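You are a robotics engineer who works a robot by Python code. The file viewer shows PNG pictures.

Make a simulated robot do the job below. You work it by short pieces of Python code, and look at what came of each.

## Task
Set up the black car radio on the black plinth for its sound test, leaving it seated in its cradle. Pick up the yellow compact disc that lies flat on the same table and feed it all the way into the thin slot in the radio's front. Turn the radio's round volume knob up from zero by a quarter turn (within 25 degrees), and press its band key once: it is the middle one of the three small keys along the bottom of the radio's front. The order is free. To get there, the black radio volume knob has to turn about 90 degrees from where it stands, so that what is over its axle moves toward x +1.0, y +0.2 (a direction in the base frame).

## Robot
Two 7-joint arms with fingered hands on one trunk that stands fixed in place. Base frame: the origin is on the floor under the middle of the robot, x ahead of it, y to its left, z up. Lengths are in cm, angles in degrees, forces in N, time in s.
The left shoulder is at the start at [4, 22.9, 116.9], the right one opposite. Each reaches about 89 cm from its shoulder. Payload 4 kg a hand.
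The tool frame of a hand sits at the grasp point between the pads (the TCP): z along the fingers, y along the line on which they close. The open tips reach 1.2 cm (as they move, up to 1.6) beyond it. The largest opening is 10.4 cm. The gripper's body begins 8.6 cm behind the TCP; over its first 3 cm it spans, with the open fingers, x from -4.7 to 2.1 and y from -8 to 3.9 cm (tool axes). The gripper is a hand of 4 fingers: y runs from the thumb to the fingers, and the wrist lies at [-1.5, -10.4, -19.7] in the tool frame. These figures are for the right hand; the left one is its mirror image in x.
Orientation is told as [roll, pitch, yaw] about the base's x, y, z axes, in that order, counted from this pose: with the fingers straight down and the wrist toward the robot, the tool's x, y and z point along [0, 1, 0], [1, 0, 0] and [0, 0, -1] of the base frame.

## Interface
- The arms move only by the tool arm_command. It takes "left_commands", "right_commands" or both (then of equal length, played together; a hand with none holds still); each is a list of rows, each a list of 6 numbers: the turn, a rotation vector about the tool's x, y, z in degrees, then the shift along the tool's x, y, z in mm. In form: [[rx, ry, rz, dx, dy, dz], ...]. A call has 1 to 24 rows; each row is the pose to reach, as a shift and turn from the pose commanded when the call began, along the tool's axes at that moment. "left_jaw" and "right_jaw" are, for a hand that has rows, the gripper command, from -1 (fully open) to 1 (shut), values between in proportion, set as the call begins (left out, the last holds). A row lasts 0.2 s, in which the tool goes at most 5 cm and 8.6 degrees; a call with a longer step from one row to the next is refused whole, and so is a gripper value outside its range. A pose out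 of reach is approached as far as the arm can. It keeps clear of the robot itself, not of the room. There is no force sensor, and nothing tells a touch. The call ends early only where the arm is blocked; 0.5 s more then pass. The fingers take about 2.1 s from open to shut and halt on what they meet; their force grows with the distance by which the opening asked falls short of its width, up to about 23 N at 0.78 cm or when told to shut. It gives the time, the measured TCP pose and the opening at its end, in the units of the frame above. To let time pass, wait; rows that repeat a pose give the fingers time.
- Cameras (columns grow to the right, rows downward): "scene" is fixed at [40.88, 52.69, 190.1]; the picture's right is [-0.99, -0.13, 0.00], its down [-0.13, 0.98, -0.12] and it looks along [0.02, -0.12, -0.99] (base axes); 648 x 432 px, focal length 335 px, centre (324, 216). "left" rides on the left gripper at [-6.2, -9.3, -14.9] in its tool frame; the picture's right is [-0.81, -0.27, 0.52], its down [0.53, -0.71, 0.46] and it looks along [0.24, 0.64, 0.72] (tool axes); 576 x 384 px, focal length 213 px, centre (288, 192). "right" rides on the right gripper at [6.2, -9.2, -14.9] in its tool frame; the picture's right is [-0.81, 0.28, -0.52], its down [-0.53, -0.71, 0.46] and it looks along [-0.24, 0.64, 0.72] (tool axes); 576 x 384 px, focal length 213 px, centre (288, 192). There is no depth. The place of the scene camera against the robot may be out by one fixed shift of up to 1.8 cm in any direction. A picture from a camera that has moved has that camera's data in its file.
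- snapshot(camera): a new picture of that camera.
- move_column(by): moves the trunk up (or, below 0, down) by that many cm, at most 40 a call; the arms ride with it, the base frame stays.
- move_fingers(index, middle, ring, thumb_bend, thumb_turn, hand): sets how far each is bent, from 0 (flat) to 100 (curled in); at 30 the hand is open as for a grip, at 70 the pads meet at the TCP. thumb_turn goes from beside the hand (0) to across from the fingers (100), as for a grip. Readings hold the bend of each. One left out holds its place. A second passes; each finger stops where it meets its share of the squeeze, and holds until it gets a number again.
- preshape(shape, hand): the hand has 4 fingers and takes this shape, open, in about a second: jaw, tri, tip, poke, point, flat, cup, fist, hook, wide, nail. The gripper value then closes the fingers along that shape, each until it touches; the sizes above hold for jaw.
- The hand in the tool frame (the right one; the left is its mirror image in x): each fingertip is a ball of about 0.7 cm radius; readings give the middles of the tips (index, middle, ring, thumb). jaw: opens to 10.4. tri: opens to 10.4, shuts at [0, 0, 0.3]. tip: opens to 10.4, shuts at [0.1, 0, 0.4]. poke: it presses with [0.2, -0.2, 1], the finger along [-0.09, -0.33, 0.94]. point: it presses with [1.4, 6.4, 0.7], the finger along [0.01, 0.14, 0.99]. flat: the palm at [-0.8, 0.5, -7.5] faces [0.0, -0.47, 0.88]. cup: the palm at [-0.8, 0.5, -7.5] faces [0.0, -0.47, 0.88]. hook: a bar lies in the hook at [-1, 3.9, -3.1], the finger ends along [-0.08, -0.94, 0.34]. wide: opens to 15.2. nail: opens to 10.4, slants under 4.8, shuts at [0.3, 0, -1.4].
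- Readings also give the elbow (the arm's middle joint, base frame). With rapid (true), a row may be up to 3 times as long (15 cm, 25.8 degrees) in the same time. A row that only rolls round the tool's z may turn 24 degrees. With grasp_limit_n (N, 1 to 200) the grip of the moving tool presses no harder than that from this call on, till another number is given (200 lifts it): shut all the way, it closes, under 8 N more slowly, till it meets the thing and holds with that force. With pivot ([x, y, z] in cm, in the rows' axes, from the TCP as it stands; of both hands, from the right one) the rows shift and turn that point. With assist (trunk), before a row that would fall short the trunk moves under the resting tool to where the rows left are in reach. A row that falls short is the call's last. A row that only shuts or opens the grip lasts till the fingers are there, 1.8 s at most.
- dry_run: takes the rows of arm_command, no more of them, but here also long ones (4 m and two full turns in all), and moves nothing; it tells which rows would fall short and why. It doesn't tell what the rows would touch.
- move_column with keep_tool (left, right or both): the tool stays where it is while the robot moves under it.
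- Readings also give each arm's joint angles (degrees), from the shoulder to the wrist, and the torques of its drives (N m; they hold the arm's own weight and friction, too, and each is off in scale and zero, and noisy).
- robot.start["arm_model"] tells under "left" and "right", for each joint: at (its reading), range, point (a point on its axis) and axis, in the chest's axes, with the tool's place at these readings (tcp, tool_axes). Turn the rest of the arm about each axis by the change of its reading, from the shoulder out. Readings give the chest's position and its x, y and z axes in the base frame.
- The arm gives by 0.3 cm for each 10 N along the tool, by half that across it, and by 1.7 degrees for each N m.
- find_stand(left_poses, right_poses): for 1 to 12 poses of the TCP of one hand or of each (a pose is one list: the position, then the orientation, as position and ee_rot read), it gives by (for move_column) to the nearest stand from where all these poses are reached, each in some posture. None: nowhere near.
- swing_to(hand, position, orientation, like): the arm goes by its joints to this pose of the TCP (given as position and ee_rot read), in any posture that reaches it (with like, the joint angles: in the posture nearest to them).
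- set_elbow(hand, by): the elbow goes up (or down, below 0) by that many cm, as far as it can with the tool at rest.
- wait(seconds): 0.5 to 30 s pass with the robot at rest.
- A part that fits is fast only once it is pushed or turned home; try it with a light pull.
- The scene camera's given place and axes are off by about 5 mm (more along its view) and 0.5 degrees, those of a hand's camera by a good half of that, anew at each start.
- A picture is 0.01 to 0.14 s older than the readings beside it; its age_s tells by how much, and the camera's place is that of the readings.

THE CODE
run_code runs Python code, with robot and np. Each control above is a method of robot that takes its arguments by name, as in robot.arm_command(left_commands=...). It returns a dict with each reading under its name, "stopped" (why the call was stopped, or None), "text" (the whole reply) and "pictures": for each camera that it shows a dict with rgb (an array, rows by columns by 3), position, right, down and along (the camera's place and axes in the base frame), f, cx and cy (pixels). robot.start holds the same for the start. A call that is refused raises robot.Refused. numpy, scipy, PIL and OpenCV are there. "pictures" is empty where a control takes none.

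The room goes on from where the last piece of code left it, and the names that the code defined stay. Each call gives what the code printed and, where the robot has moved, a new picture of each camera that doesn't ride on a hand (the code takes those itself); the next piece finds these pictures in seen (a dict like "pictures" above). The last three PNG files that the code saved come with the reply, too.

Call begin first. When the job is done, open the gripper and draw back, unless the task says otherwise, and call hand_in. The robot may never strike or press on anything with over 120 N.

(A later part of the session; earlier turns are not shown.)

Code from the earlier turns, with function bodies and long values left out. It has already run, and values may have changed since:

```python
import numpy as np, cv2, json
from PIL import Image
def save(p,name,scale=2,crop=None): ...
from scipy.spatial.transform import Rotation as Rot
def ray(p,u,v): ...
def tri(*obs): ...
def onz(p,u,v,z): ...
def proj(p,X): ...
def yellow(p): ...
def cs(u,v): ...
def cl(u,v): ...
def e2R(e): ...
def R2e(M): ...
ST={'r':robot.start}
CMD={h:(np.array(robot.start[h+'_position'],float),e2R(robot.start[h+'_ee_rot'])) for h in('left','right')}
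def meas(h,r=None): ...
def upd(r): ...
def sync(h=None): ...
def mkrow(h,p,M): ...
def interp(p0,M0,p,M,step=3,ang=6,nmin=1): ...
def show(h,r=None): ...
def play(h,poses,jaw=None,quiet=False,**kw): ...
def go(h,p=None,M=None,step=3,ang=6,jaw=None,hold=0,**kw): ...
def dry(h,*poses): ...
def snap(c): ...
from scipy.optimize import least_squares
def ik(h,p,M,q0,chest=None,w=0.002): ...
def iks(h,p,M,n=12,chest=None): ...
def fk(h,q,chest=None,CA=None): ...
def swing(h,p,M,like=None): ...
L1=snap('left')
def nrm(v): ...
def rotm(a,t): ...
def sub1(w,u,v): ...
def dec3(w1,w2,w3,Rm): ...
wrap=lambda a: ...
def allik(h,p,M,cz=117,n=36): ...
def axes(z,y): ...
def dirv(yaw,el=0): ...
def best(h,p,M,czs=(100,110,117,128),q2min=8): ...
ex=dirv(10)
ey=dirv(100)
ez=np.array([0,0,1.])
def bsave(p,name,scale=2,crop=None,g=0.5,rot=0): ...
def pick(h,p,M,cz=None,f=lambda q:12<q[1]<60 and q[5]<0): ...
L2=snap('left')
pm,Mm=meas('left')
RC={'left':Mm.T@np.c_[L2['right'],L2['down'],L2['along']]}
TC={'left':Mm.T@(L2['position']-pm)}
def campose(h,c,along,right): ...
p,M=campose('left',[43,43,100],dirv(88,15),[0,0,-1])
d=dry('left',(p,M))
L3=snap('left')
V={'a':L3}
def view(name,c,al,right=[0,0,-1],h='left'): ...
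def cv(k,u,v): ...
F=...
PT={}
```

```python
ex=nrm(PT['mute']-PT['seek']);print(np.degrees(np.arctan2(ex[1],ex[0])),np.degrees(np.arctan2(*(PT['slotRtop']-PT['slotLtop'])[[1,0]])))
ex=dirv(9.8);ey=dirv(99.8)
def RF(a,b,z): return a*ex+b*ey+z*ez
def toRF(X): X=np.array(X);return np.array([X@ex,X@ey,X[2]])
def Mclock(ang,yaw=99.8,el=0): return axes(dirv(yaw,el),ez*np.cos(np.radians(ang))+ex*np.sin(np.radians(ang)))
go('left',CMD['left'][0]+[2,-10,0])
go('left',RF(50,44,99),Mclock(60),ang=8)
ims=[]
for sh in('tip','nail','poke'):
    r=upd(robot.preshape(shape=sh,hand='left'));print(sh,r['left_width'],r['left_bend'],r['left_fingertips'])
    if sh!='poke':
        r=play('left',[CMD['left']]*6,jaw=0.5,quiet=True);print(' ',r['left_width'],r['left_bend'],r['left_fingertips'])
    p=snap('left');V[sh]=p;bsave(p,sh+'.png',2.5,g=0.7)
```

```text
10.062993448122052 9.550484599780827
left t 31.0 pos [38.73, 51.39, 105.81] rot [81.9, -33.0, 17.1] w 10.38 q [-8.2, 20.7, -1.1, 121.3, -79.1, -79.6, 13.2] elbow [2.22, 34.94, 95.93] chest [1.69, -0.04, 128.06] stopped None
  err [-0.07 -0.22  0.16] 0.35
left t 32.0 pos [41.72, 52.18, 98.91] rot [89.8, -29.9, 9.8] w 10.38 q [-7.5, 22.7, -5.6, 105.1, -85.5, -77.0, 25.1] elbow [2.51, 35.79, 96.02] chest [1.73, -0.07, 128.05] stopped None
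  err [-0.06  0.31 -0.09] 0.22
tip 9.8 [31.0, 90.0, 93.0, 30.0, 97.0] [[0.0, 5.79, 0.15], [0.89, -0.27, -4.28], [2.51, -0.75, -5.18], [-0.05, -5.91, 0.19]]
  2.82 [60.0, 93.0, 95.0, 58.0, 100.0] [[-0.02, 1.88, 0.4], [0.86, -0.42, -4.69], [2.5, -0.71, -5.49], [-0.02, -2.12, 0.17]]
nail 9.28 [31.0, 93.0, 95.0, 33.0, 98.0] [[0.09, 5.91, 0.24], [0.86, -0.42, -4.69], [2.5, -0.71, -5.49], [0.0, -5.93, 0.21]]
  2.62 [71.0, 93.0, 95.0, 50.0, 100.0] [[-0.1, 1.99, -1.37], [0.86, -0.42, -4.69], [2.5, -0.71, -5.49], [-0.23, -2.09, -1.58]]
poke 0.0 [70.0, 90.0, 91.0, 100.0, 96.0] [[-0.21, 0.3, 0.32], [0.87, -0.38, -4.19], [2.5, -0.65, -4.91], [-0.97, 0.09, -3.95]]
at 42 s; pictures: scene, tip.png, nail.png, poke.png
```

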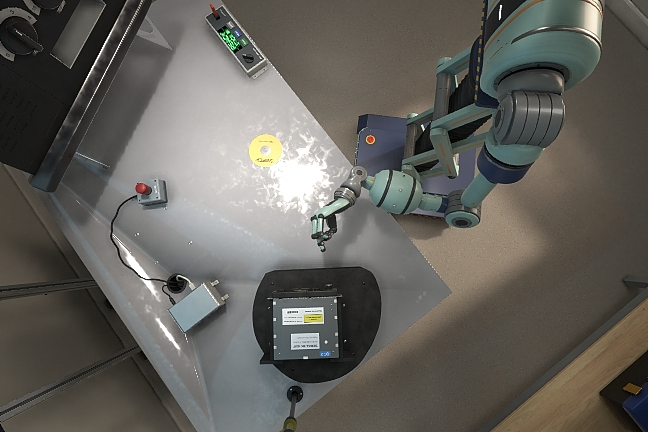

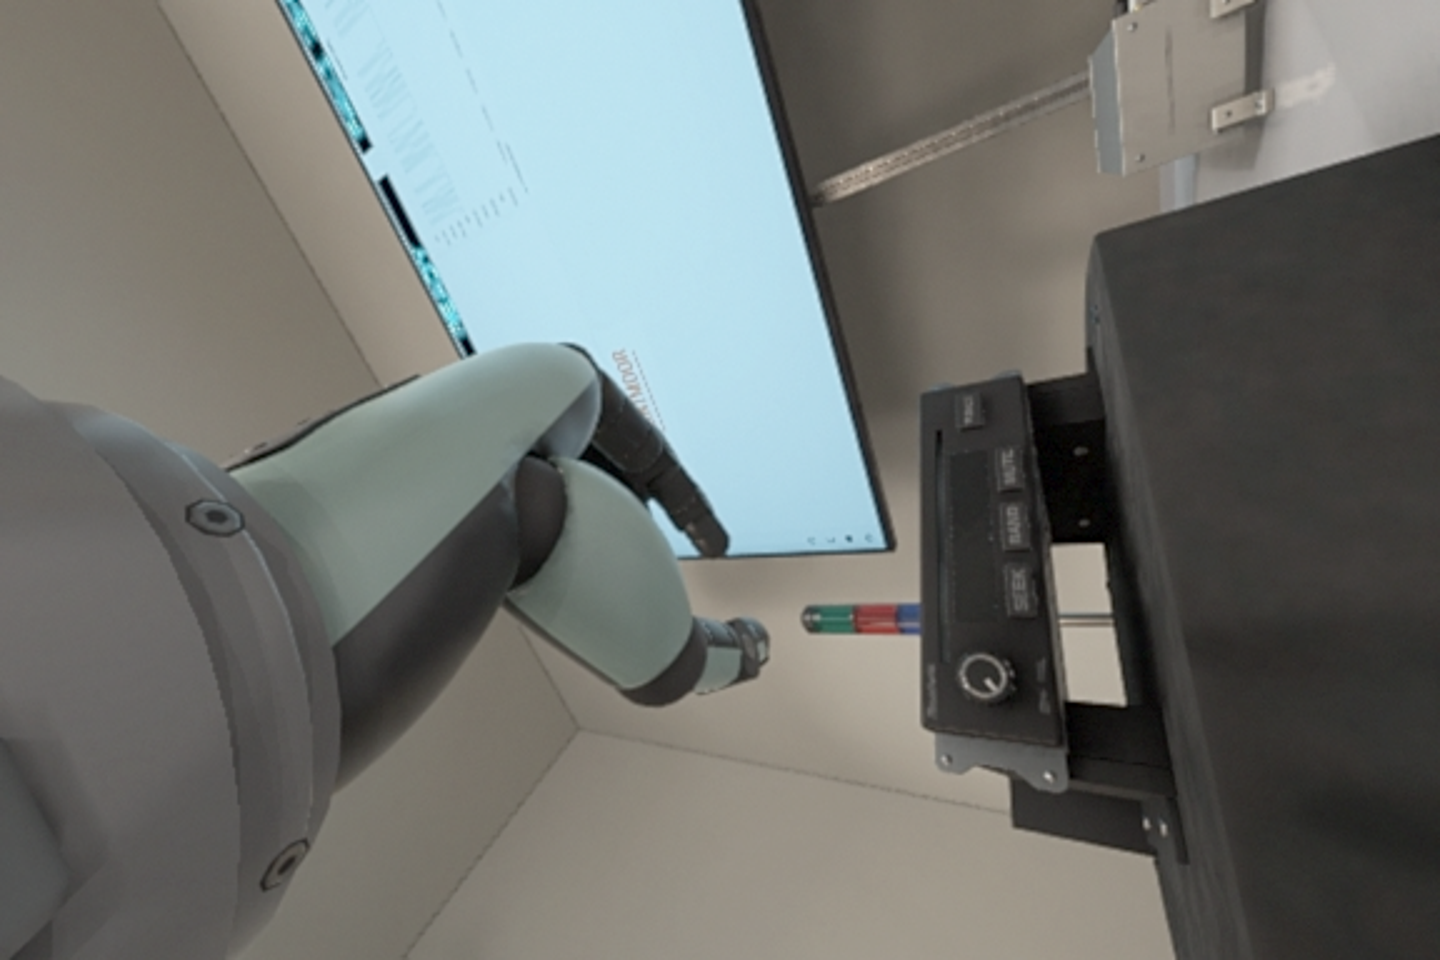

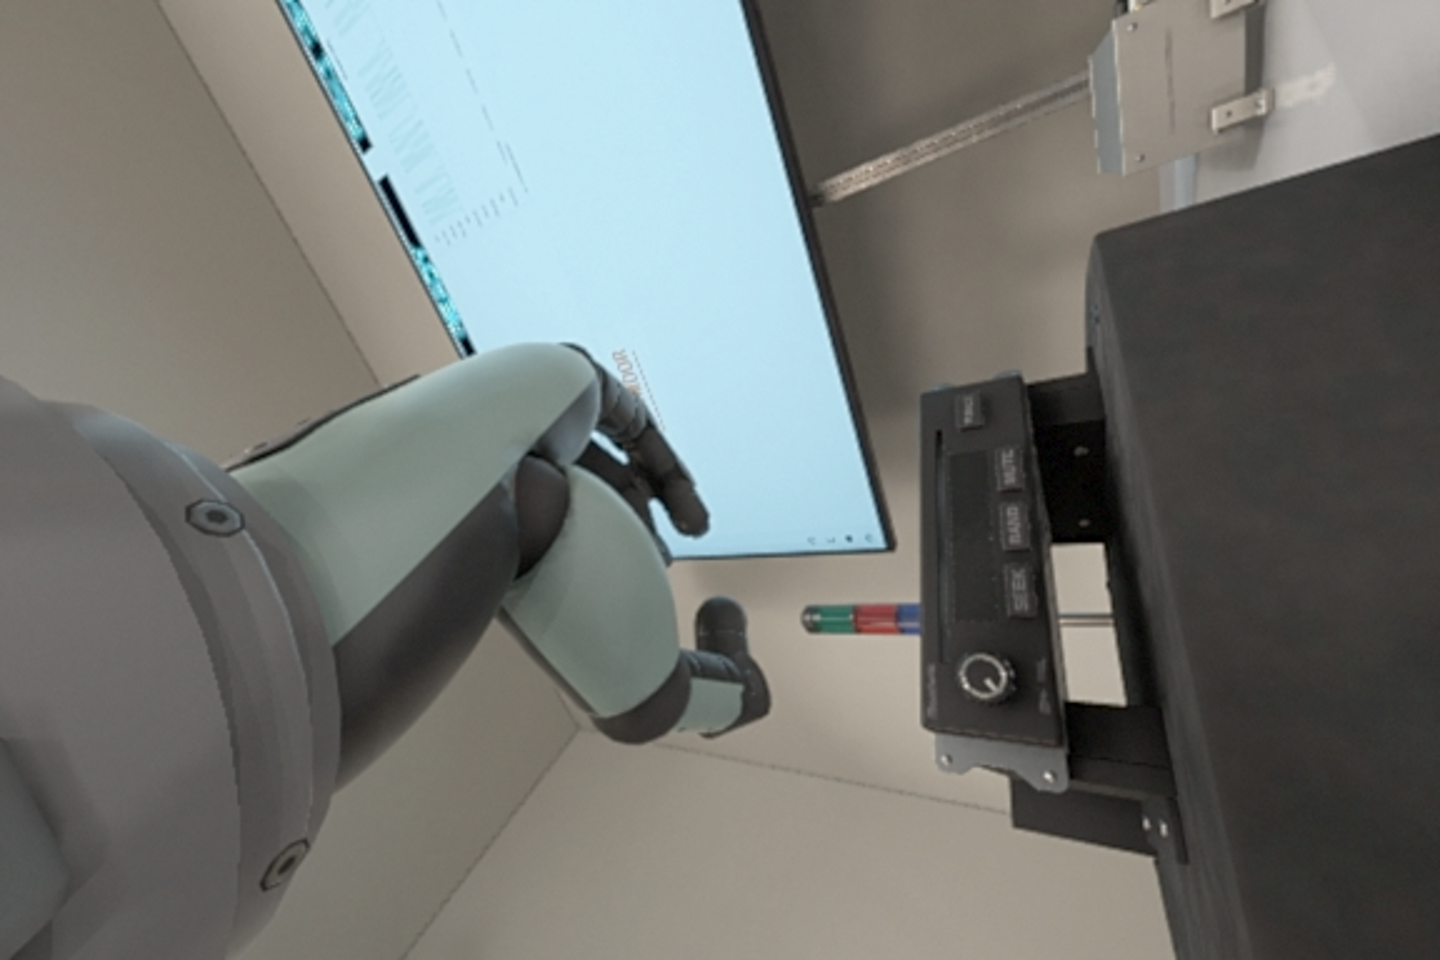

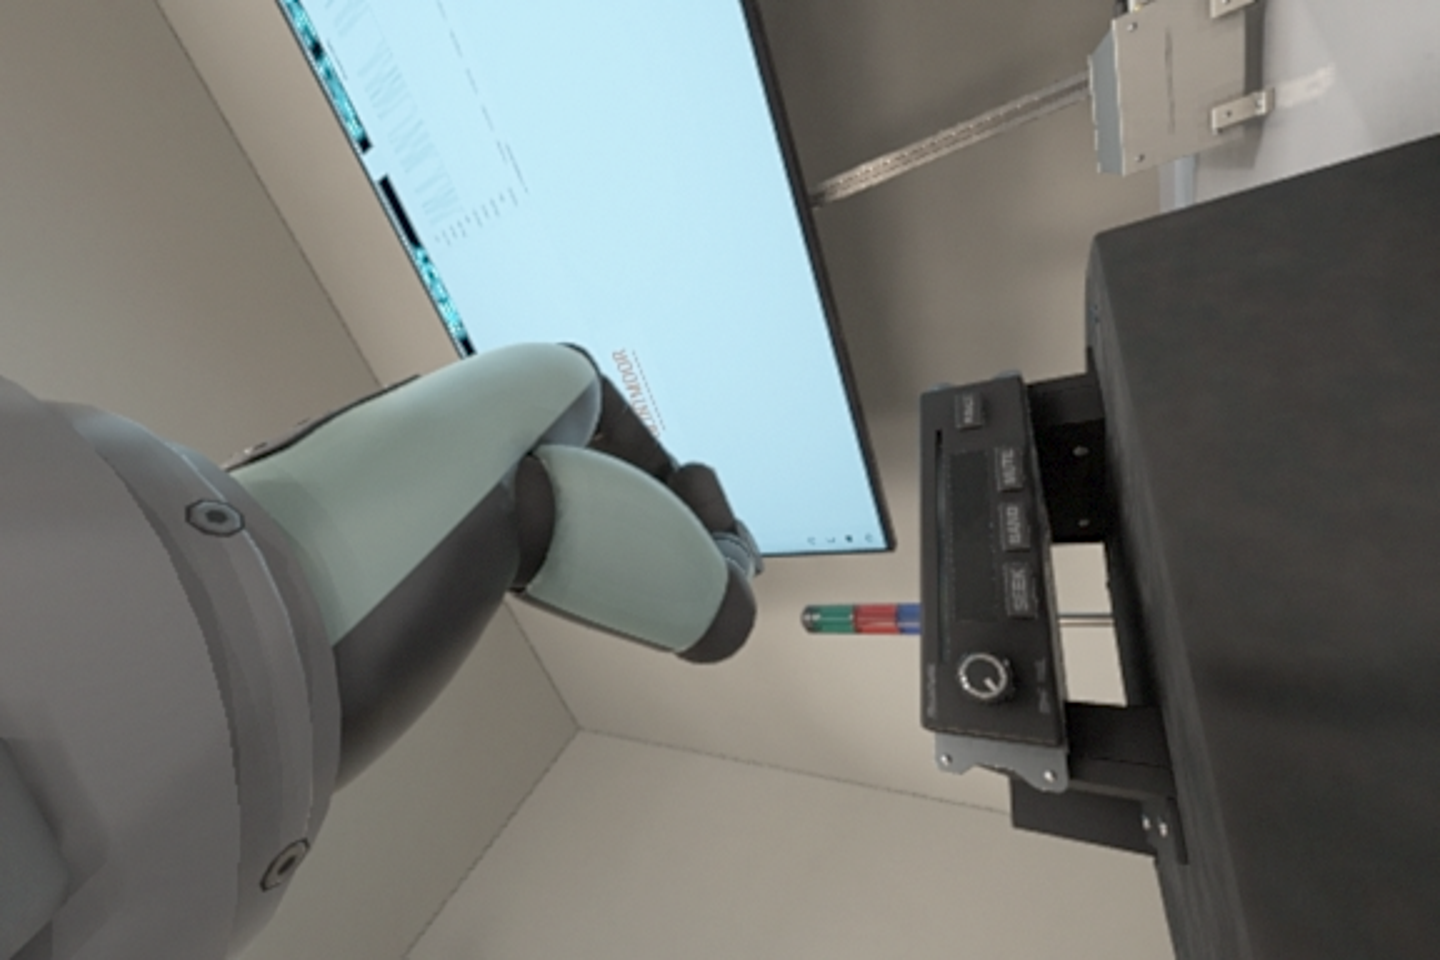

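```python
r=upd(robot.preshape(shape='tip',hand='left'))
play('left',[CMD['left']]*4,jaw=0.4,quiet=True)
def cap(name,h='left'):
    r=upd(robot.wait(seconds=0.5));s=robot.snapshot(camera=h);p=s['pictures'][h];p['tcp']=meas(h,r);p['cmd']=CMD[h];p['tips']=r[h+'_fingertips'];V[name]=p;return p
def safego(h,p,M,**kw):
    if np.ndim(M)==1:M=e2R(M)
    d=robot.dry_run(**{h+'_commands':[mkrow(h,np.array(p,float),M)]})
    if 'every row' in d['text']: return go(h,p,M,**kw)
    print(d['text']);raise Exception('not reachable')
for i,(a,b,z,ck,yaw,el) in enumerate([(54,50,99,20,95,-15),(51,50,98,50,105,-10),(53,50,98,90,100,0),(54,50,98,130,100,0),(58,49,98,165,90,0),(59,49,99,110,75,-5)]):
    safego('left',RF(a,b,z),Mclock(ck,yaw,el),ang=8,step=2,hold=1);cap('k%d'%i)
im=np.vstack([np.hstack([V['k%d'%(2*j+i)]['rgb'] for i in range(2)]) for j in range(3)])
Image.fromarray((255*(im/255.)**.7).astype(np.uint8)).save('m.png')
```

```text
left t 46.7 pos [44.62, 58.56, 99.03] rot [52.9, -64.9, 39.4] w 2.88 q [2.5, 21.7, 0.6, 91.5, -88.0, -81.4, 68.5] elbow [8.21, 35.87, 96.22] chest [1.73, -0.05, 128.05] stopped None
  err [-0.08  0.1   0.03] 0.18
left t 48.5 pos [41.82, 57.99, 97.94] rot [77.2, -38.1, 22.9] w 2.88 q [-3.4, 23.0, 1.0, 99.7, -79.5, -78.1, 35.6] elbow [5.34, 36.42, 96.13] chest [1.68, -0.05, 128.1] stopped None
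  err [ 0.07  0.04 -0.06] 0.37
left t 50.6 pos [43.74, 58.23, 98.03] rot [89.9, 0.3, 9.9] w 2.88 q [-5.9, 30.5, -0.2, 106.6, -56.7, -71.7, -8.2] elbow [4.01, 40.68, 98.43] chest [1.7, -0.04, 128.08] stopped None
  err [ 0.02 -0.06  0.03] 0.33
left t 52.7 pos [44.92, 58.53, 97.96] rot [90.4, 40.2, 10.1] w 2.88 q [4.4, 34.4, -2.4, 106.2, -30.0, -88.3, -51.8] elbow [9.13, 42.11, 99.81] chest [1.76, -0.06, 128.08] stopped None
  err [ 0.22  0.07 -0.04] 0.4
left t 54.6 pos [48.92, 58.17, 98.01] rot [90.4, 75.3, 0.5] w 2.88 q [18.4, 37.5, -11.2, 95.7, -15.2, -100.4, -83.1] elbow [15.49, 43.44, 102.51] chest [1.76, -0.06, 128.08] stopped None
  err [0.11 0.01 0.01] 0.18
left t 57.3 pos [49.67, 58.27, 99.13] rot [84.7, 19.8, -16.7] w 2.88 q [-7.1, 33.1, 10.8, 111.9, -19.2, -52.9, -48.5] elbow [3.54, 42.31, 99.28] chest [1.7, -0.06, 128.08] stopped None
  err [-0.13 -0.06  0.13] 0.15
at 58 s; pictures: scene, m.png
```

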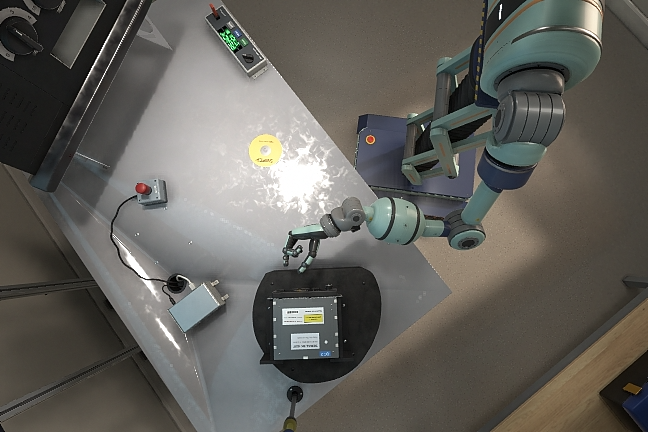

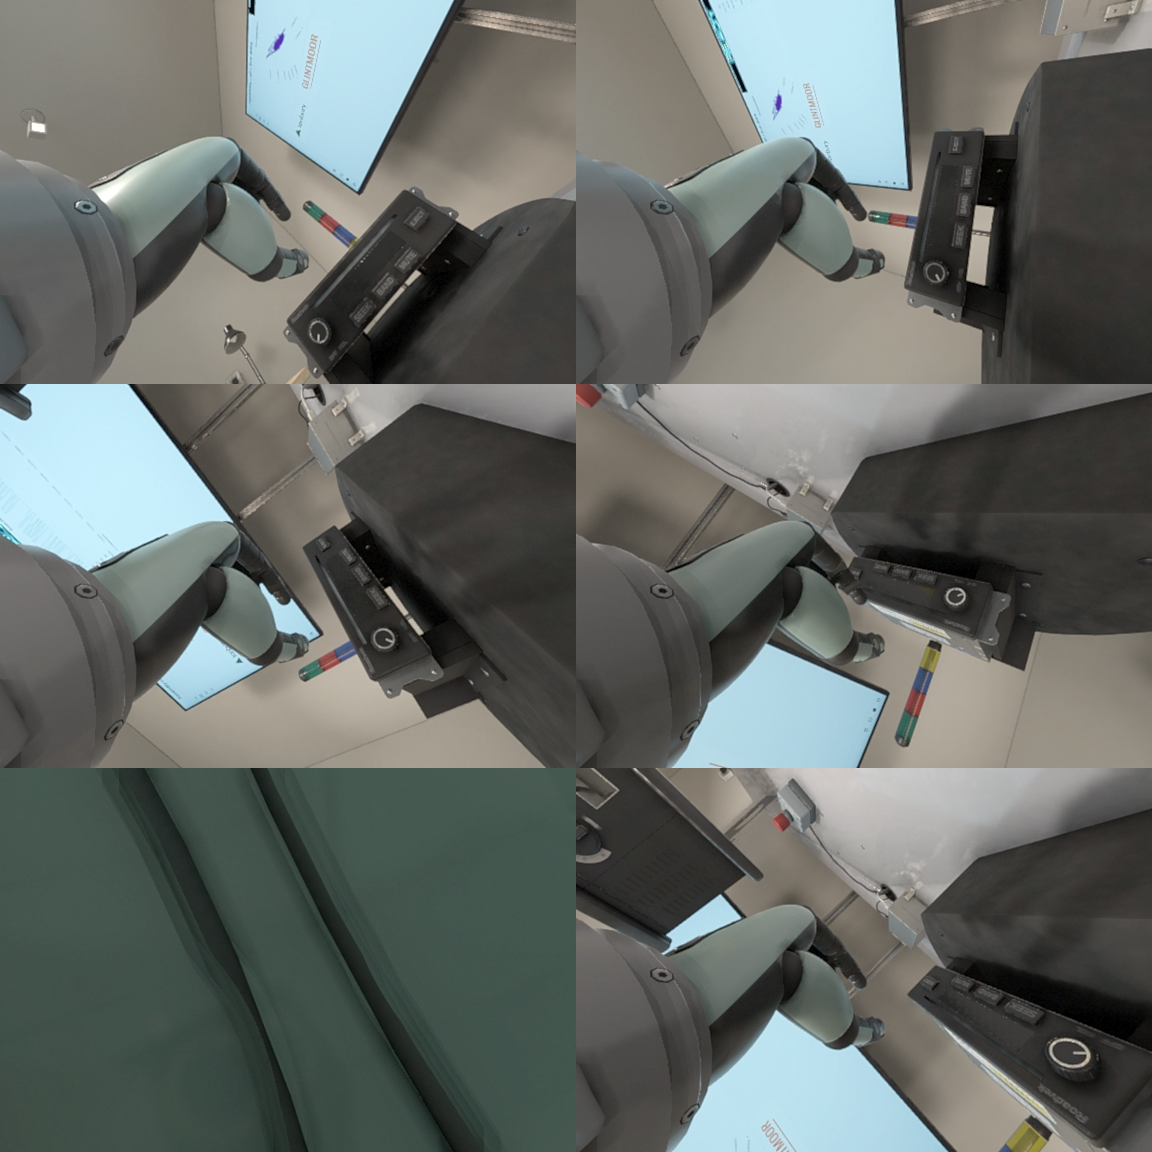

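```python
def projN(p,X):
    d=X-np.array(p['position']);z=d@np.array(p['along'])
    return np.stack([p['cx']+p['f']*(d@np.array(p['right']))/z,p['cy']+p['f']*(d@np.array(p['down']))/z],-1)
def rect(p,b,a0,a1,z0,z1,s=40):
    A,Z=np.meshgrid(np.arange(a0,a1,1/s),np.arange(z1,z0,-1/s))
    X=A[...,None]*ex+b*ey+Z[...,None]*ez
    uv=projN(p,X).astype(np.float32)
    return cv2.remap(p['rgb'],uv[...,0],uv[...,1],cv2.INTER_CUBIC)
def gam(im,g=.6): return (255*(im/255.)**g).astype(np.uint8)
for n in PT: print(n,toRF(PT[n]))
keys=['a','b','c','tip','k0','k1','k2','k3','k5']
ims=[rect(V[k],55.8,46,67,89,96.5,35) for k in keys]+[np.zeros((1,1,3),np.uint8)]
ims[-1]=np.zeros_like(ims[0])
Image.fromarray(gam(np.vstack([np.hstack(ims[2*j:2*j+2]) for j in range(5)]))).save('m.png')
```

```text
knob [49.51 55.   92.41]
slotRtop [62.81 56.11 94.37]
slotRbot [62.84 56.14 94.06]
slotLtop [50.16 56.17 94.4 ]
slotLbot [50.21 56.19 94.  ]
band [56.59 55.81 90.79]
seek [53.47 55.79 90.83]
mute [59.78 55.82 90.82]
eject [63.56 55.69 92.53]
scrLT [46.22 57.84 94.58]
scrLB [46.24 57.61 90.63]
cRB [65.68 56.29 89.93]
cRT [65.67 56.33 95.29]
cLT [47.19 56.64 95.2 ]
cLB [47.22 56.38 89.88]
cradRB [63.52 58.55 86.54]
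at 58 s; pictures: m.png
```

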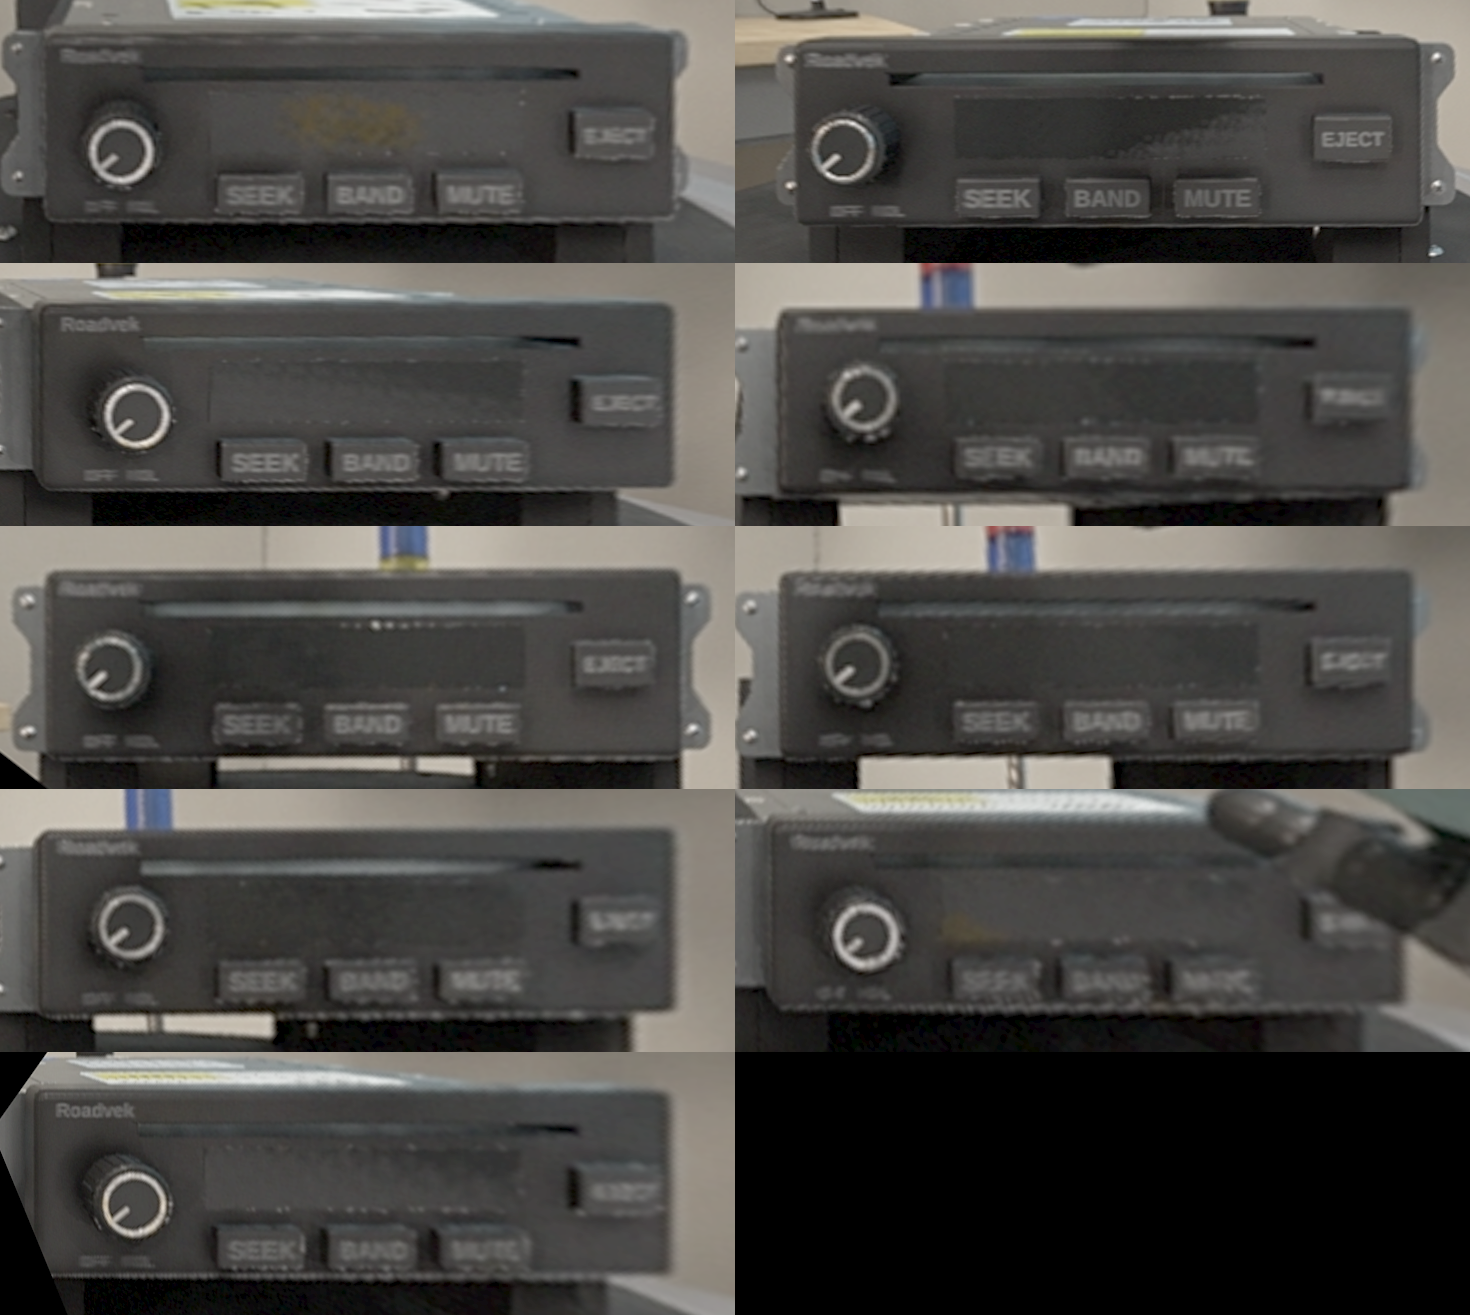

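```python
FE={'knob':((49.51,55.0,92.41),1.05,1.05),'band':((56.59,55.81,90.8),1.1,.45),'seek':((53.47,55.8,90.82),1.1,.45),'mute':((59.78,55.81,90.82),1.1,.45),
    'eject':((63.56,55.7,92.53),1.0,.45),'logo':((49.0,56.25,94.8),1.3,.35),'vol':((49.5,56.25,90.5),1.3,.35),'slotR':((62.82,56.2,94.21),.35,.45)}
gray=lambda im:cv2.cvtColor(im,cv2.COLOR_RGB2GRAY).astype(np.float32)
def match(p,ref,f,srch=.5,s=50):
    (a,b,z),wa,wz=f
    T=gray(rect(ref,b,a-wa,a+wa,z-wz,z+wz,s));I=gray(rect(p,b,a-wa-srch,a+wa+srch,z-wz-srch,z+wz+srch,s))
    T=cv2.GaussianBlur(T,(0,0),2);I=cv2.GaussianBlur(I,(0,0),2)
    c=cv2.matchTemplate(I,T,cv2.TM_CCOEFF_NORMED);_,mx,_,(x,y)=cv2.minMaxLoc(c)
    return proj(p,RF(a+x/s-srch,b,z-(y/s-srch))),mx
OBS=[]
for k in keys:
    line=k
    for n,f in FE.items():
        uv,mx=match(V[k],V['b'],f)
        line+=' %s %.2f'%(n,mx)
        if mx>.68:OBS.append((k,n,uv))
    print(line)
names=list(FE)
def camfix(p,he,dp=np.zeros(6)):
    C=np.c_[p['right'],p['down'],p['along']]
    U,_,Vt=np.linalg.svd(C);C=U@Vt
    C2=Rot.from_rotvec(np.radians(dp[3:])).as_matrix()@C@Rot.from_rotvec(np.radians(he[3:])).as_matrix()
    o=p['position']+C@he[:3]+dp[:3]
    return {**p,'position':o,'right':C2[:,0],'down':C2[:,1],'along':C2[:,2]}
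def unpack(x): return x[:6],x[6:6+3*len(names)].reshape(-1,3),x[6+3*len(names):].reshape(-1,6)
def resid(x):
    he,P,D=unpack(x);cams={k:camfix(V[k],he,D[i]) for i,k in enumerate(keys)}
    r=[(proj(cams[k],P[names.index(n)])-uv)/.3 for k,n,uv in OBS]
    return np.r_[np.concatenate(r),he[:3]/.25,he[3:]/.25,(D[:,:3]/.05).ravel(),(D[:,3:]/.1).ravel()]
x0=np.r_[np.zeros(6),np.concatenate([RF(*FE[n][0]) for n in names]),np.zeros(6*len(keys))]
s=least_squares(resid,x0,loss='soft_l1');he,P,D=unpack(s.x)
print('he',he,'rms',np.sqrt(np.mean(s.fun[:2*len(OBS)]**2))*.3)
cov=np.linalg.inv(s.jac.T@s.jac);print('sd',np.sqrt(np.diag(cov))[:12])
for n,X in zip(names,P):print(n,toRF(X))
print(D)
HE={'left':he}
```

```text
a knob 0.90 band 0.92 seek 0.95 mute 0.92 eject 0.95 logo 0.95 vol 0.93 slotR 0.91
b knob 1.00 band 1.00 seek 1.00 mute 1.00 eject 1.00 logo 1.00 vol 0.99 slotR 1.00
c knob 0.91 band 0.93 seek 0.98 mute 0.93 eject 0.95 logo 0.94 vol 0.98 slotR 0.90
tip knob 0.88 band 0.89 seek 0.91 mute 0.87 eject 0.83 logo 0.90 vol 0.95 slotR 0.90
k0 knob 0.92 band 0.88 seek 0.96 mute 0.91 eject 0.96 logo 0.95 vol 0.94 slotR 0.91
k1 knob 0.91 band 0.89 seek 0.95 mute 0.87 eject 0.92 logo 0.80 vol 0.96 slotR 0.92
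k2 knob 0.91 band 0.89 seek 0.96 mute 0.88 eject 0.90 logo 0.94 vol 0.97 slotR 0.90
k3 knob 0.89 band 0.87 seek 0.91 mute 0.84 eject 0.63 logo 0.97 vol 0.93 slotR 0.45
k5 knob 0.91 band 0.91 seek 0.95 mute 0.88 eject 0.88 logo 0.96 vol 0.92 slotR 0.88
he [-0.    0.07  0.24  0.19  0.2   0.07] rms 0.12340656496752103
sd [0.09 0.08 0.11 0.21 0.16 0.18 0.05 0.1  0.06 0.05 0.11 0.06]
knob [49.51 54.94 92.53]
band [56.52 55.68 90.94]
seek [53.44 55.71 90.97]
mute [59.66 55.67 90.96]
eject [63.41 55.62 92.62]
logo [49.03 56.16 94.9 ]
vol [49.5  56.13 90.67]
slotR [62.66 56.1  94.29]
[[ 0.03 -0.03 -0.02 -0.06  0.05 -0.12]
 [-0.02 -0.06  0.    0.    0.01  0.06]
 [-0.    0.01  0.04  0.02  0.04 -0.01]
 [-0.05 -0.03 -0.01 -0.01 -0.03  0.03]
 [ 0.02  0.11  0.02  0.04 -0.02 -0.03]
 [-0.    0.01  0.02  0.03  0.03 -0.  ]
 [-0.    0.03 -0.03 -0.04 -0.    0.03]
 [ 0.02 -0.03 -0.03 -0.06 -0.01 -0.05]
 [-0.    0.05  0.01  0.03 -0.07  0.12]]
at 58 s; pictures: none, as the robot has not moved
```

```python
fx=lambda p:camfix(p,HE['left'])
X,res=tri((fx(V['tip']),1098/2.5,234/2.5),(fx(V['k1']),1043-576,63),(fx(V['k2']),336,466-384),(fx(V['k3']),832-576,514-384));print('plinth top corner',toRF(X),res)
X,res=tri((fx(V['k2']),428,20),(fx(V['k3']),863-576,457-384),(fx(V['k5']),980-576,857-768),(fx(L1),1142/2.5,840/2.5));print('plinth foot',toRF(X),res)
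KN=RF(49.51,54.94,92.53)
def knobpose(ck,depth):
    M=Mclock(ck)@Rot.from_euler('x',-3.3,degrees=True).as_matrix()
    mid=np.array([-0.02,-0.12,0.29])
    return KN+ey*depth-M@mid,M
p,M=knobpose(35,0.38);print(toRF(p+M@[0,1.88,0.4]),toRF(p+M@[0,-2.12,0.17]))
safego('left',*knobpose(60,-5),ang=8,step=2,jaw=0.25)
safego('left',*knobpose(35,-1.5),ang=6,step=1,hold=1)
p=cap('kn0');print(p['tips'],[toRF(p['tcp'][0]+p['tcp'][1]@t) for t in np.array(p['tips'])[[0,3]]])
def over(p,name,pts=(),scale=6,crop=None,g=.6,lines=()):
    crop=crop or (0,0,p['rgb'].shape[1],p['rgb'].shape[0])
    im=Image.fromarray(gam(p['rgb'],g)).crop(crop);im=np.array(im.resize((int(im.width*scale),int(im.height*scale)),Image.BICUBIC))
    T=lambda X:(projN(p,np.array(X,float))+.5-np.array(crop[:2]))*scale-.5
    for X in pts: cv2.circle(im,tuple(int(round(v)) for v in T(X)),3,(255,0,0),-1)
    for Ls in lines: cv2.polylines(im,[np.round(T(Ls)).astype(np.int32)],False,(0,255,0),1,cv2.LINE_AA)
    Image.fromarray(im).save(name)
def tipsW(p): return [p['tcp'][0]+p['tcp'][1]@t for t in np.array(p['tips'])]
def ball(p,c,r=.7):
    d=nrm(c-p['position']);u=nrm(np.cross(d,[0,0,1]));v=np.cross(d,u);t=np.linspace(0,2*np.pi,40)[:,None]
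    return c+r*(u*np.cos(t)+v*np.sin(t))
def circ(c,u,v,r): t=np.linspace(0,2*np.pi,80)[:,None];return c+r*(u*np.cos(t)+v*np.sin(t))
tw=tipsW(p)
over(fx(p),'l.png',[KN,tw[0],tw[3]],8,(230,170,370,300),lines=[ball(p,tw[0]),ball(p,tw[3]),circ(KN,ex,ez,1.08),circ(KN+1.2*ey,ex,ez,1.15)])
```

```text
plinth top corner [69.28 51.66 86.07] [0.05, 0.05, 0.1, 0.17]
plinth foot [68.89 51.64 74.87] [0.45, 0.44, 0.5, 0.53]
[50.64 55.31 94.18] [48.34 55.32 90.9 ]
left t 59.5 pos [40.42, 57.22, 92.58] rot [91.7, -30.1, 6.1] w 3.65 q [-9.6, 12.3, 10.4, 92.1, -102.5, -58.6, 43.7] elbow [1.3, 30.81, 94.42] chest [1.71, -0.07, 128.03] stopped None
  err [ 0.   -0.14 -0.02] 0.23
left t 60.9 pos [39.82, 60.79, 92.52] rot [95.3, -54.6, 3.2] w 3.65 q [-3.2, 17.4, 7.9, 75.4, -111.6, -75.6, 76.3] elbow [5.36, 33.58, 95.22] chest [1.72, -0.04, 128.03] stopped None
  err [ 0.04 -0.01 -0.11] 0.57
[[-0.06, 2.62, 0.33], [0.91, -0.39, -4.73], [2.5, -0.73, -5.47], [0.05, -2.71, 0.35]] [array([51.15, 53.29, 94.64]), array([47.99, 53.65, 90.36])]
at 61 s; pictures: scene, l.png
```

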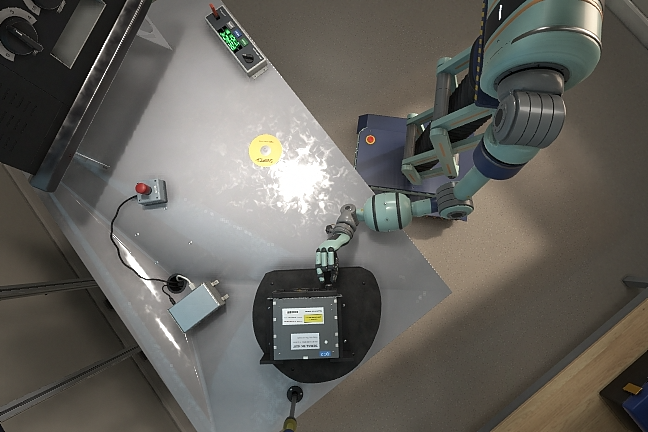

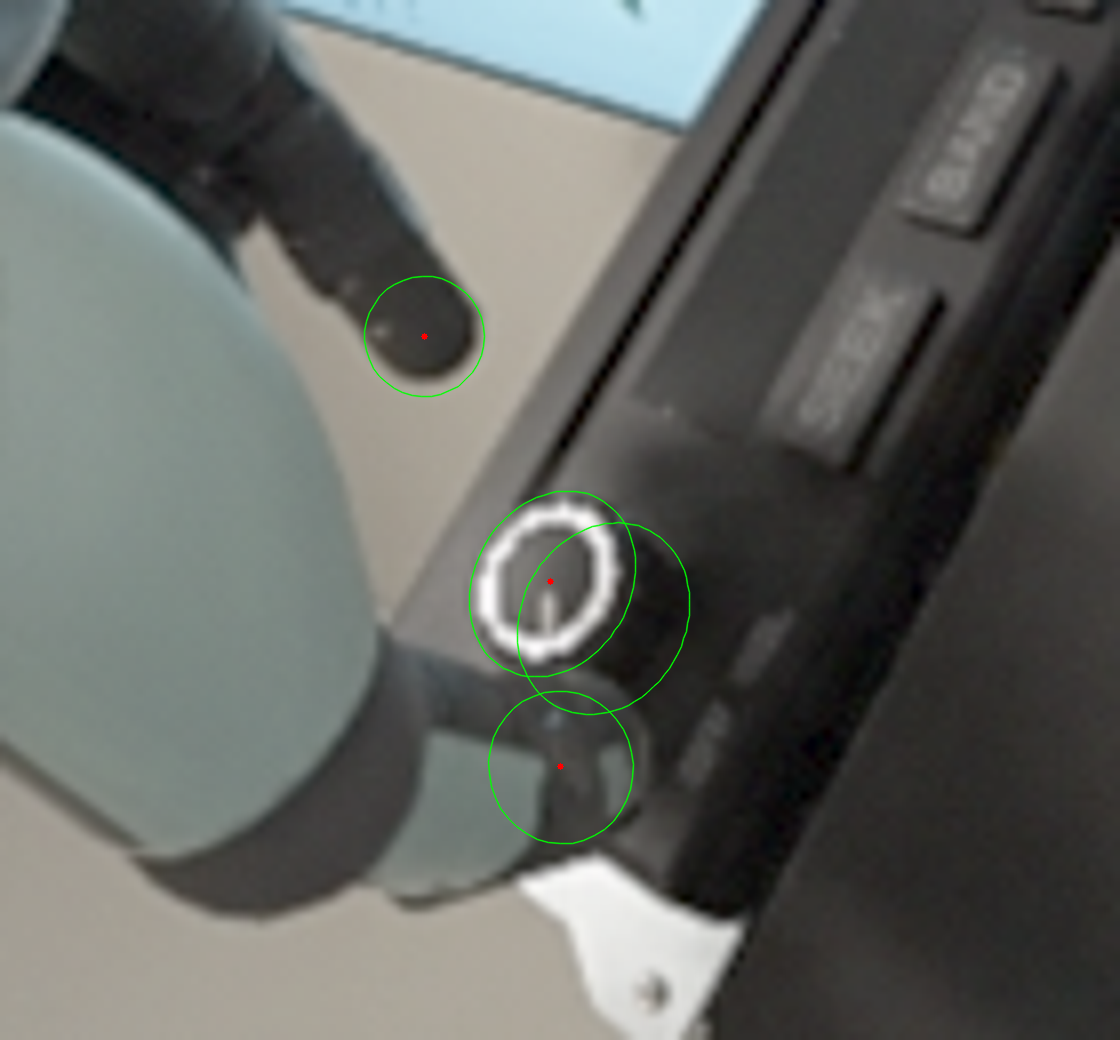

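```python
def knobpose(ck,depth):
    M=Mclock(ck)@Rot.from_euler('x',-1.5,degrees=True).as_matrix()
    mid=np.array([-0.02,-0.08,0.31])
    return KN+ey*depth-M@mid,M
go('left',*knobpose(35,0.36),step=.4,hold=2)
r=play('left',[CMD['left']]*8,jaw=1,grasp_limit_n=10)
p=cap('kn1');print(ST['r']['left_width'],p['tips'],[toRF(t) for t in tipsW(p)])
tw=tipsW(p)
over(fx(p),'l.png',[KN,tw[0],tw[3]],8,(230,170,370,300),lines=[ball(p,tw[0]),ball(p,tw[3]),circ(KN,ex,ez,1.08),circ(KN+1.2*ey,ex,ez,1.15)])
```

```text
left t 62.9 pos [39.49, 62.59, 92.62] rot [92.0, -54.9, 7.1] w 3.67 q [-3.0, 18.1, 9.6, 75.4, -109.1, -74.1, 76.1] elbow [5.35, 34.15, 95.42] chest [1.7, -0.11, 128.03] stopped None
  err [ 0.04 -0.03  0.02] 0.23
left t 66.0 pos [39.5, 62.73, 92.7] rot [92.2, -54.8, 7.1] w 1.32 q [-3.0, 18.2, 9.6, 75.4, -109.2, -74.1, 76.2] elbow [5.35, 34.15, 95.42] chest [1.63, 0.06, 127.93] stopped None
  err [0.05 0.11 0.1 ] 0.18
1.32 [[-0.17, 1.29, 0.4], [0.85, -0.32, -5.86], [2.47, -0.55, -6.55], [-0.01, -1.73, 0.32]] [array([50.49, 55.46, 93.67]), array([48.63, 49.24, 92.8 ]), array([47.16, 48.56, 93.53]), array([48.62, 55.46, 91.29])]
at 67 s; pictures: scene, l.png
```

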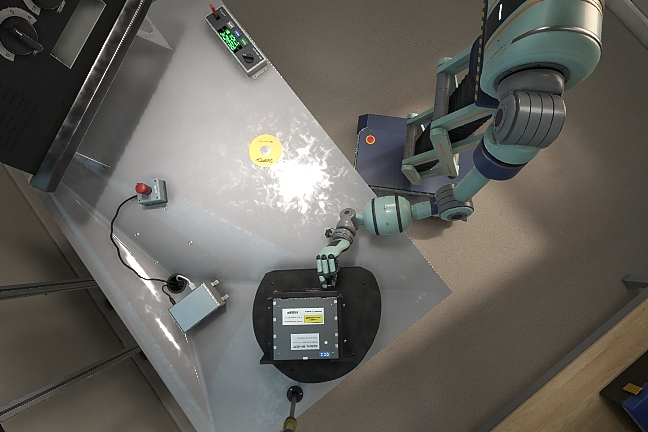

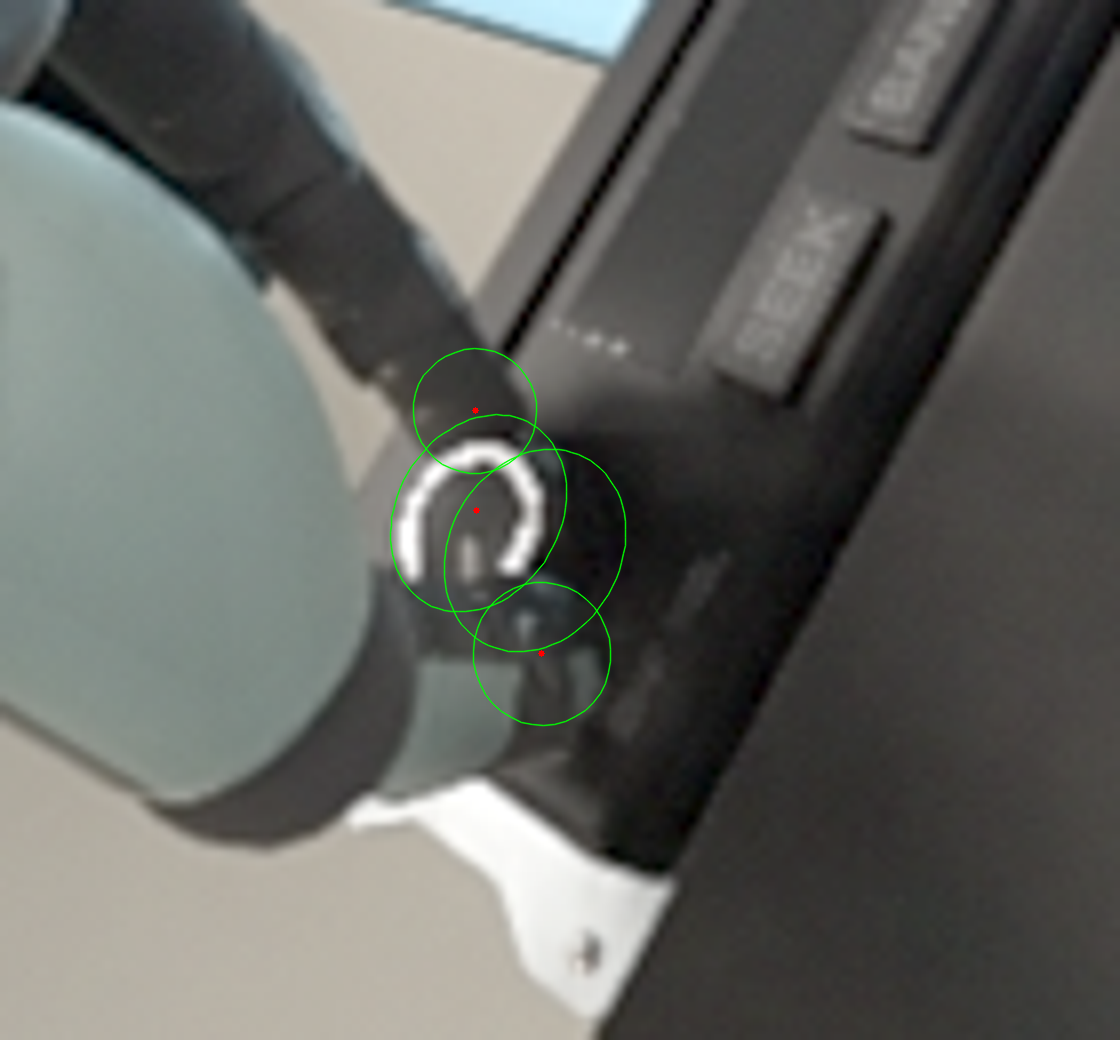

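```python
play('left',[knobpose(c,0.36) for c in np.linspace(35,80,13)[1:]]+[knobpose(80,.36)])
p=cap('kn2');print(ST['r']['left_width'],p['tips'],[toRF(t) for t in tipsW(p)])
def knobim(ks,name='m.png'):
    Image.fromarray(gam(np.hstack([rect(fx(V[k]),54.94,47.5,51.5,90.5,94.5,100) for k in ks]))).save(name)
knobim(['k0','kn1','kn2'])
bsave(p,'l.png',3,(200,80,500,340),g=.6)
```

```text
left t 70.1 pos [39.39, 62.58, 92.58] rot [90.2, -10.0, 8.3] w 1.24 q [-10.8, 13.3, 18.9, 97.5, -81.9, -45.6, 13.2] elbow [0.52, 31.75, 95.07] chest [1.68, 0.07, 128.06] stopped None
  err [-0.1  -0.04  0.02] 0.06
1.39 [[-0.15, 1.31, 0.35], [0.92, -0.14, -5.95], [2.42, -0.38, -6.56], [-0.03, -1.7, 0.3]] [array([50.81, 55.31, 92.66]), array([49.03, 49.05, 93.44]), array([48.52, 48.44, 94.87]), array([47.82, 55.33, 92.26])]
at 71 s; pictures: scene, m.png, l.png
```

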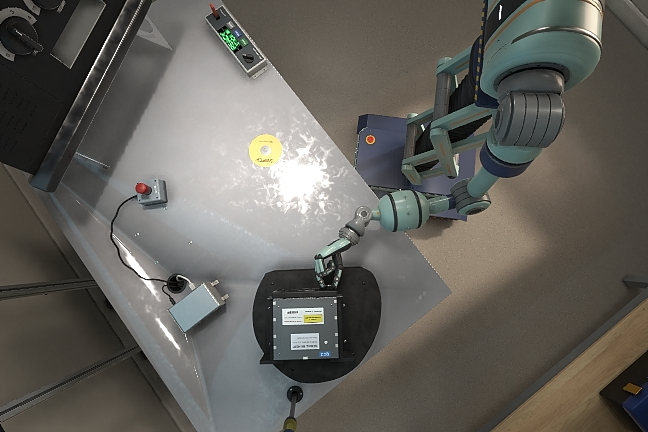

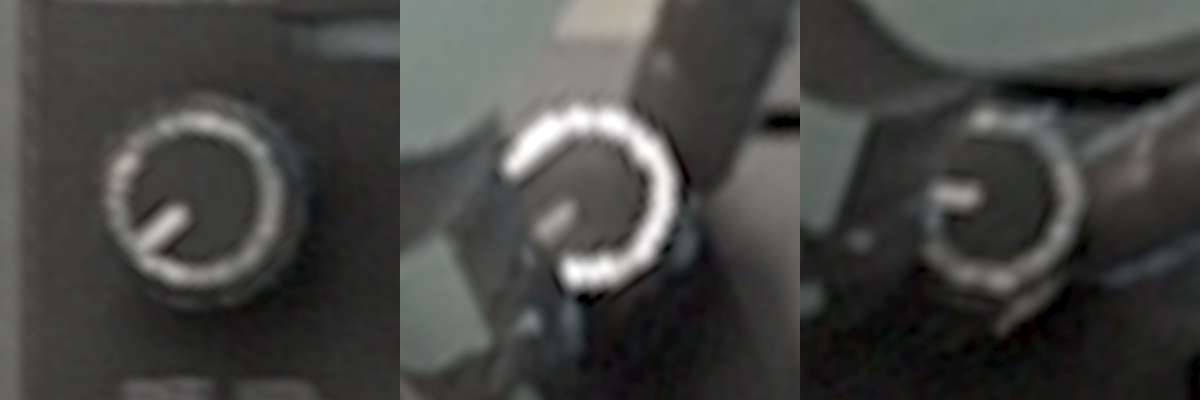

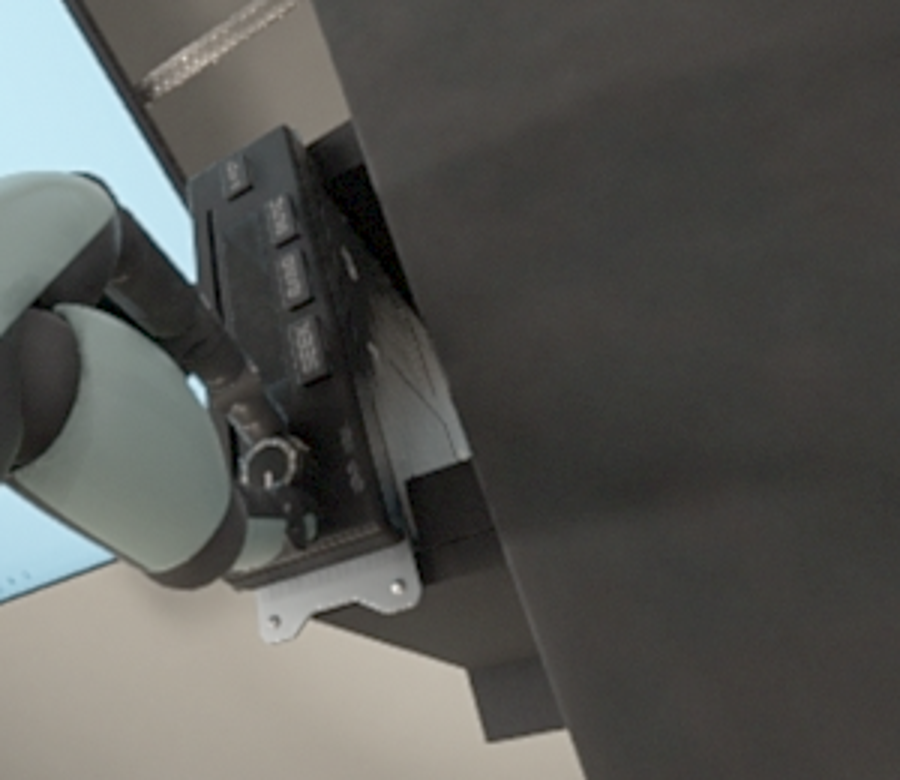

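```python
play('left',[knobpose(c,0.36) for c in np.linspace(80,125,13)[1:]]+[knobpose(125,.36)])
p=cap('kn3');print(ST['r']['left_width'],p['tips'],[toRF(t) for t in tipsW(p)])
play('left',[CMD['left']]*6,jaw=0.42)
go('left',*knobpose(125,-3),step=.6)
safego('left',RF(53,50,97),Mclock(50,100,-10),ang=8,step=2,hold=1);p=cap('kn4')
knobim(['k0','kn3','kn4'])
Image.fromarray(gam(rect(fx(p),55.9,46,67,89,96.5,50))).save('l.png')
```

```text
left t 73.5 pos [39.47, 62.73, 92.55] rot [89.0, 35.2, 7.8] w 1.49 q [-7.8, 20.9, 16.4, 106.1, -36.8, -65.5, -54.2] elbow [2.54, 35.98, 96.15] chest [1.71, 0.03, 128.06] stopped None
  err [-0.03  0.11  0.04] 0.29
1.5 [[-0.15, 1.31, 0.35], [0.92, -0.14, -5.95], [2.42, -0.38, -6.56], [-0.11, -1.67, 0.37]] [array([50.56, 55.41, 91.69]), array([49.84, 49.15, 93.49]), array([50.49, 48.54, 94.86]), array([48.15, 55.51, 93.44])]
left t 76.1 pos [39.46, 62.68, 92.65] rot [88.9, 35.0, 7.6] w 2.99 q [-7.8, 20.9, 16.3, 106.1, -36.9, -65.6, -54.1] elbow [2.54, 35.98, 96.15] chest [1.64, 0.02, 127.97] stopped None
  err [-0.04  0.06  0.14] 0.34
left t 77.9 pos [40.11, 59.21, 92.62] rot [88.9, 35.0, 7.6] w 2.97 q [-6.8, 18.1, 13.1, 108.3, -40.7, -68.5, -54.1] elbow [2.93, 34.29, 95.65] chest [1.64, 0.03, 127.97] stopped None
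  err [ 0.04 -0.1   0.11] 0.34
left t 80.5 pos [43.72, 58.33, 97.09] rot [77.2, -38.9, 17.9] w 2.97 q [-1.9, 13.3, 10.3, 97.1, -88.5, -62.3, 38.3] elbow [5.86, 31.68, 94.6] chest [1.64, 0.03, 127.95] stopped None
  err [0.   0.04 0.09] 0.23
at 81 s; pictures: scene, m.png, l.png
```

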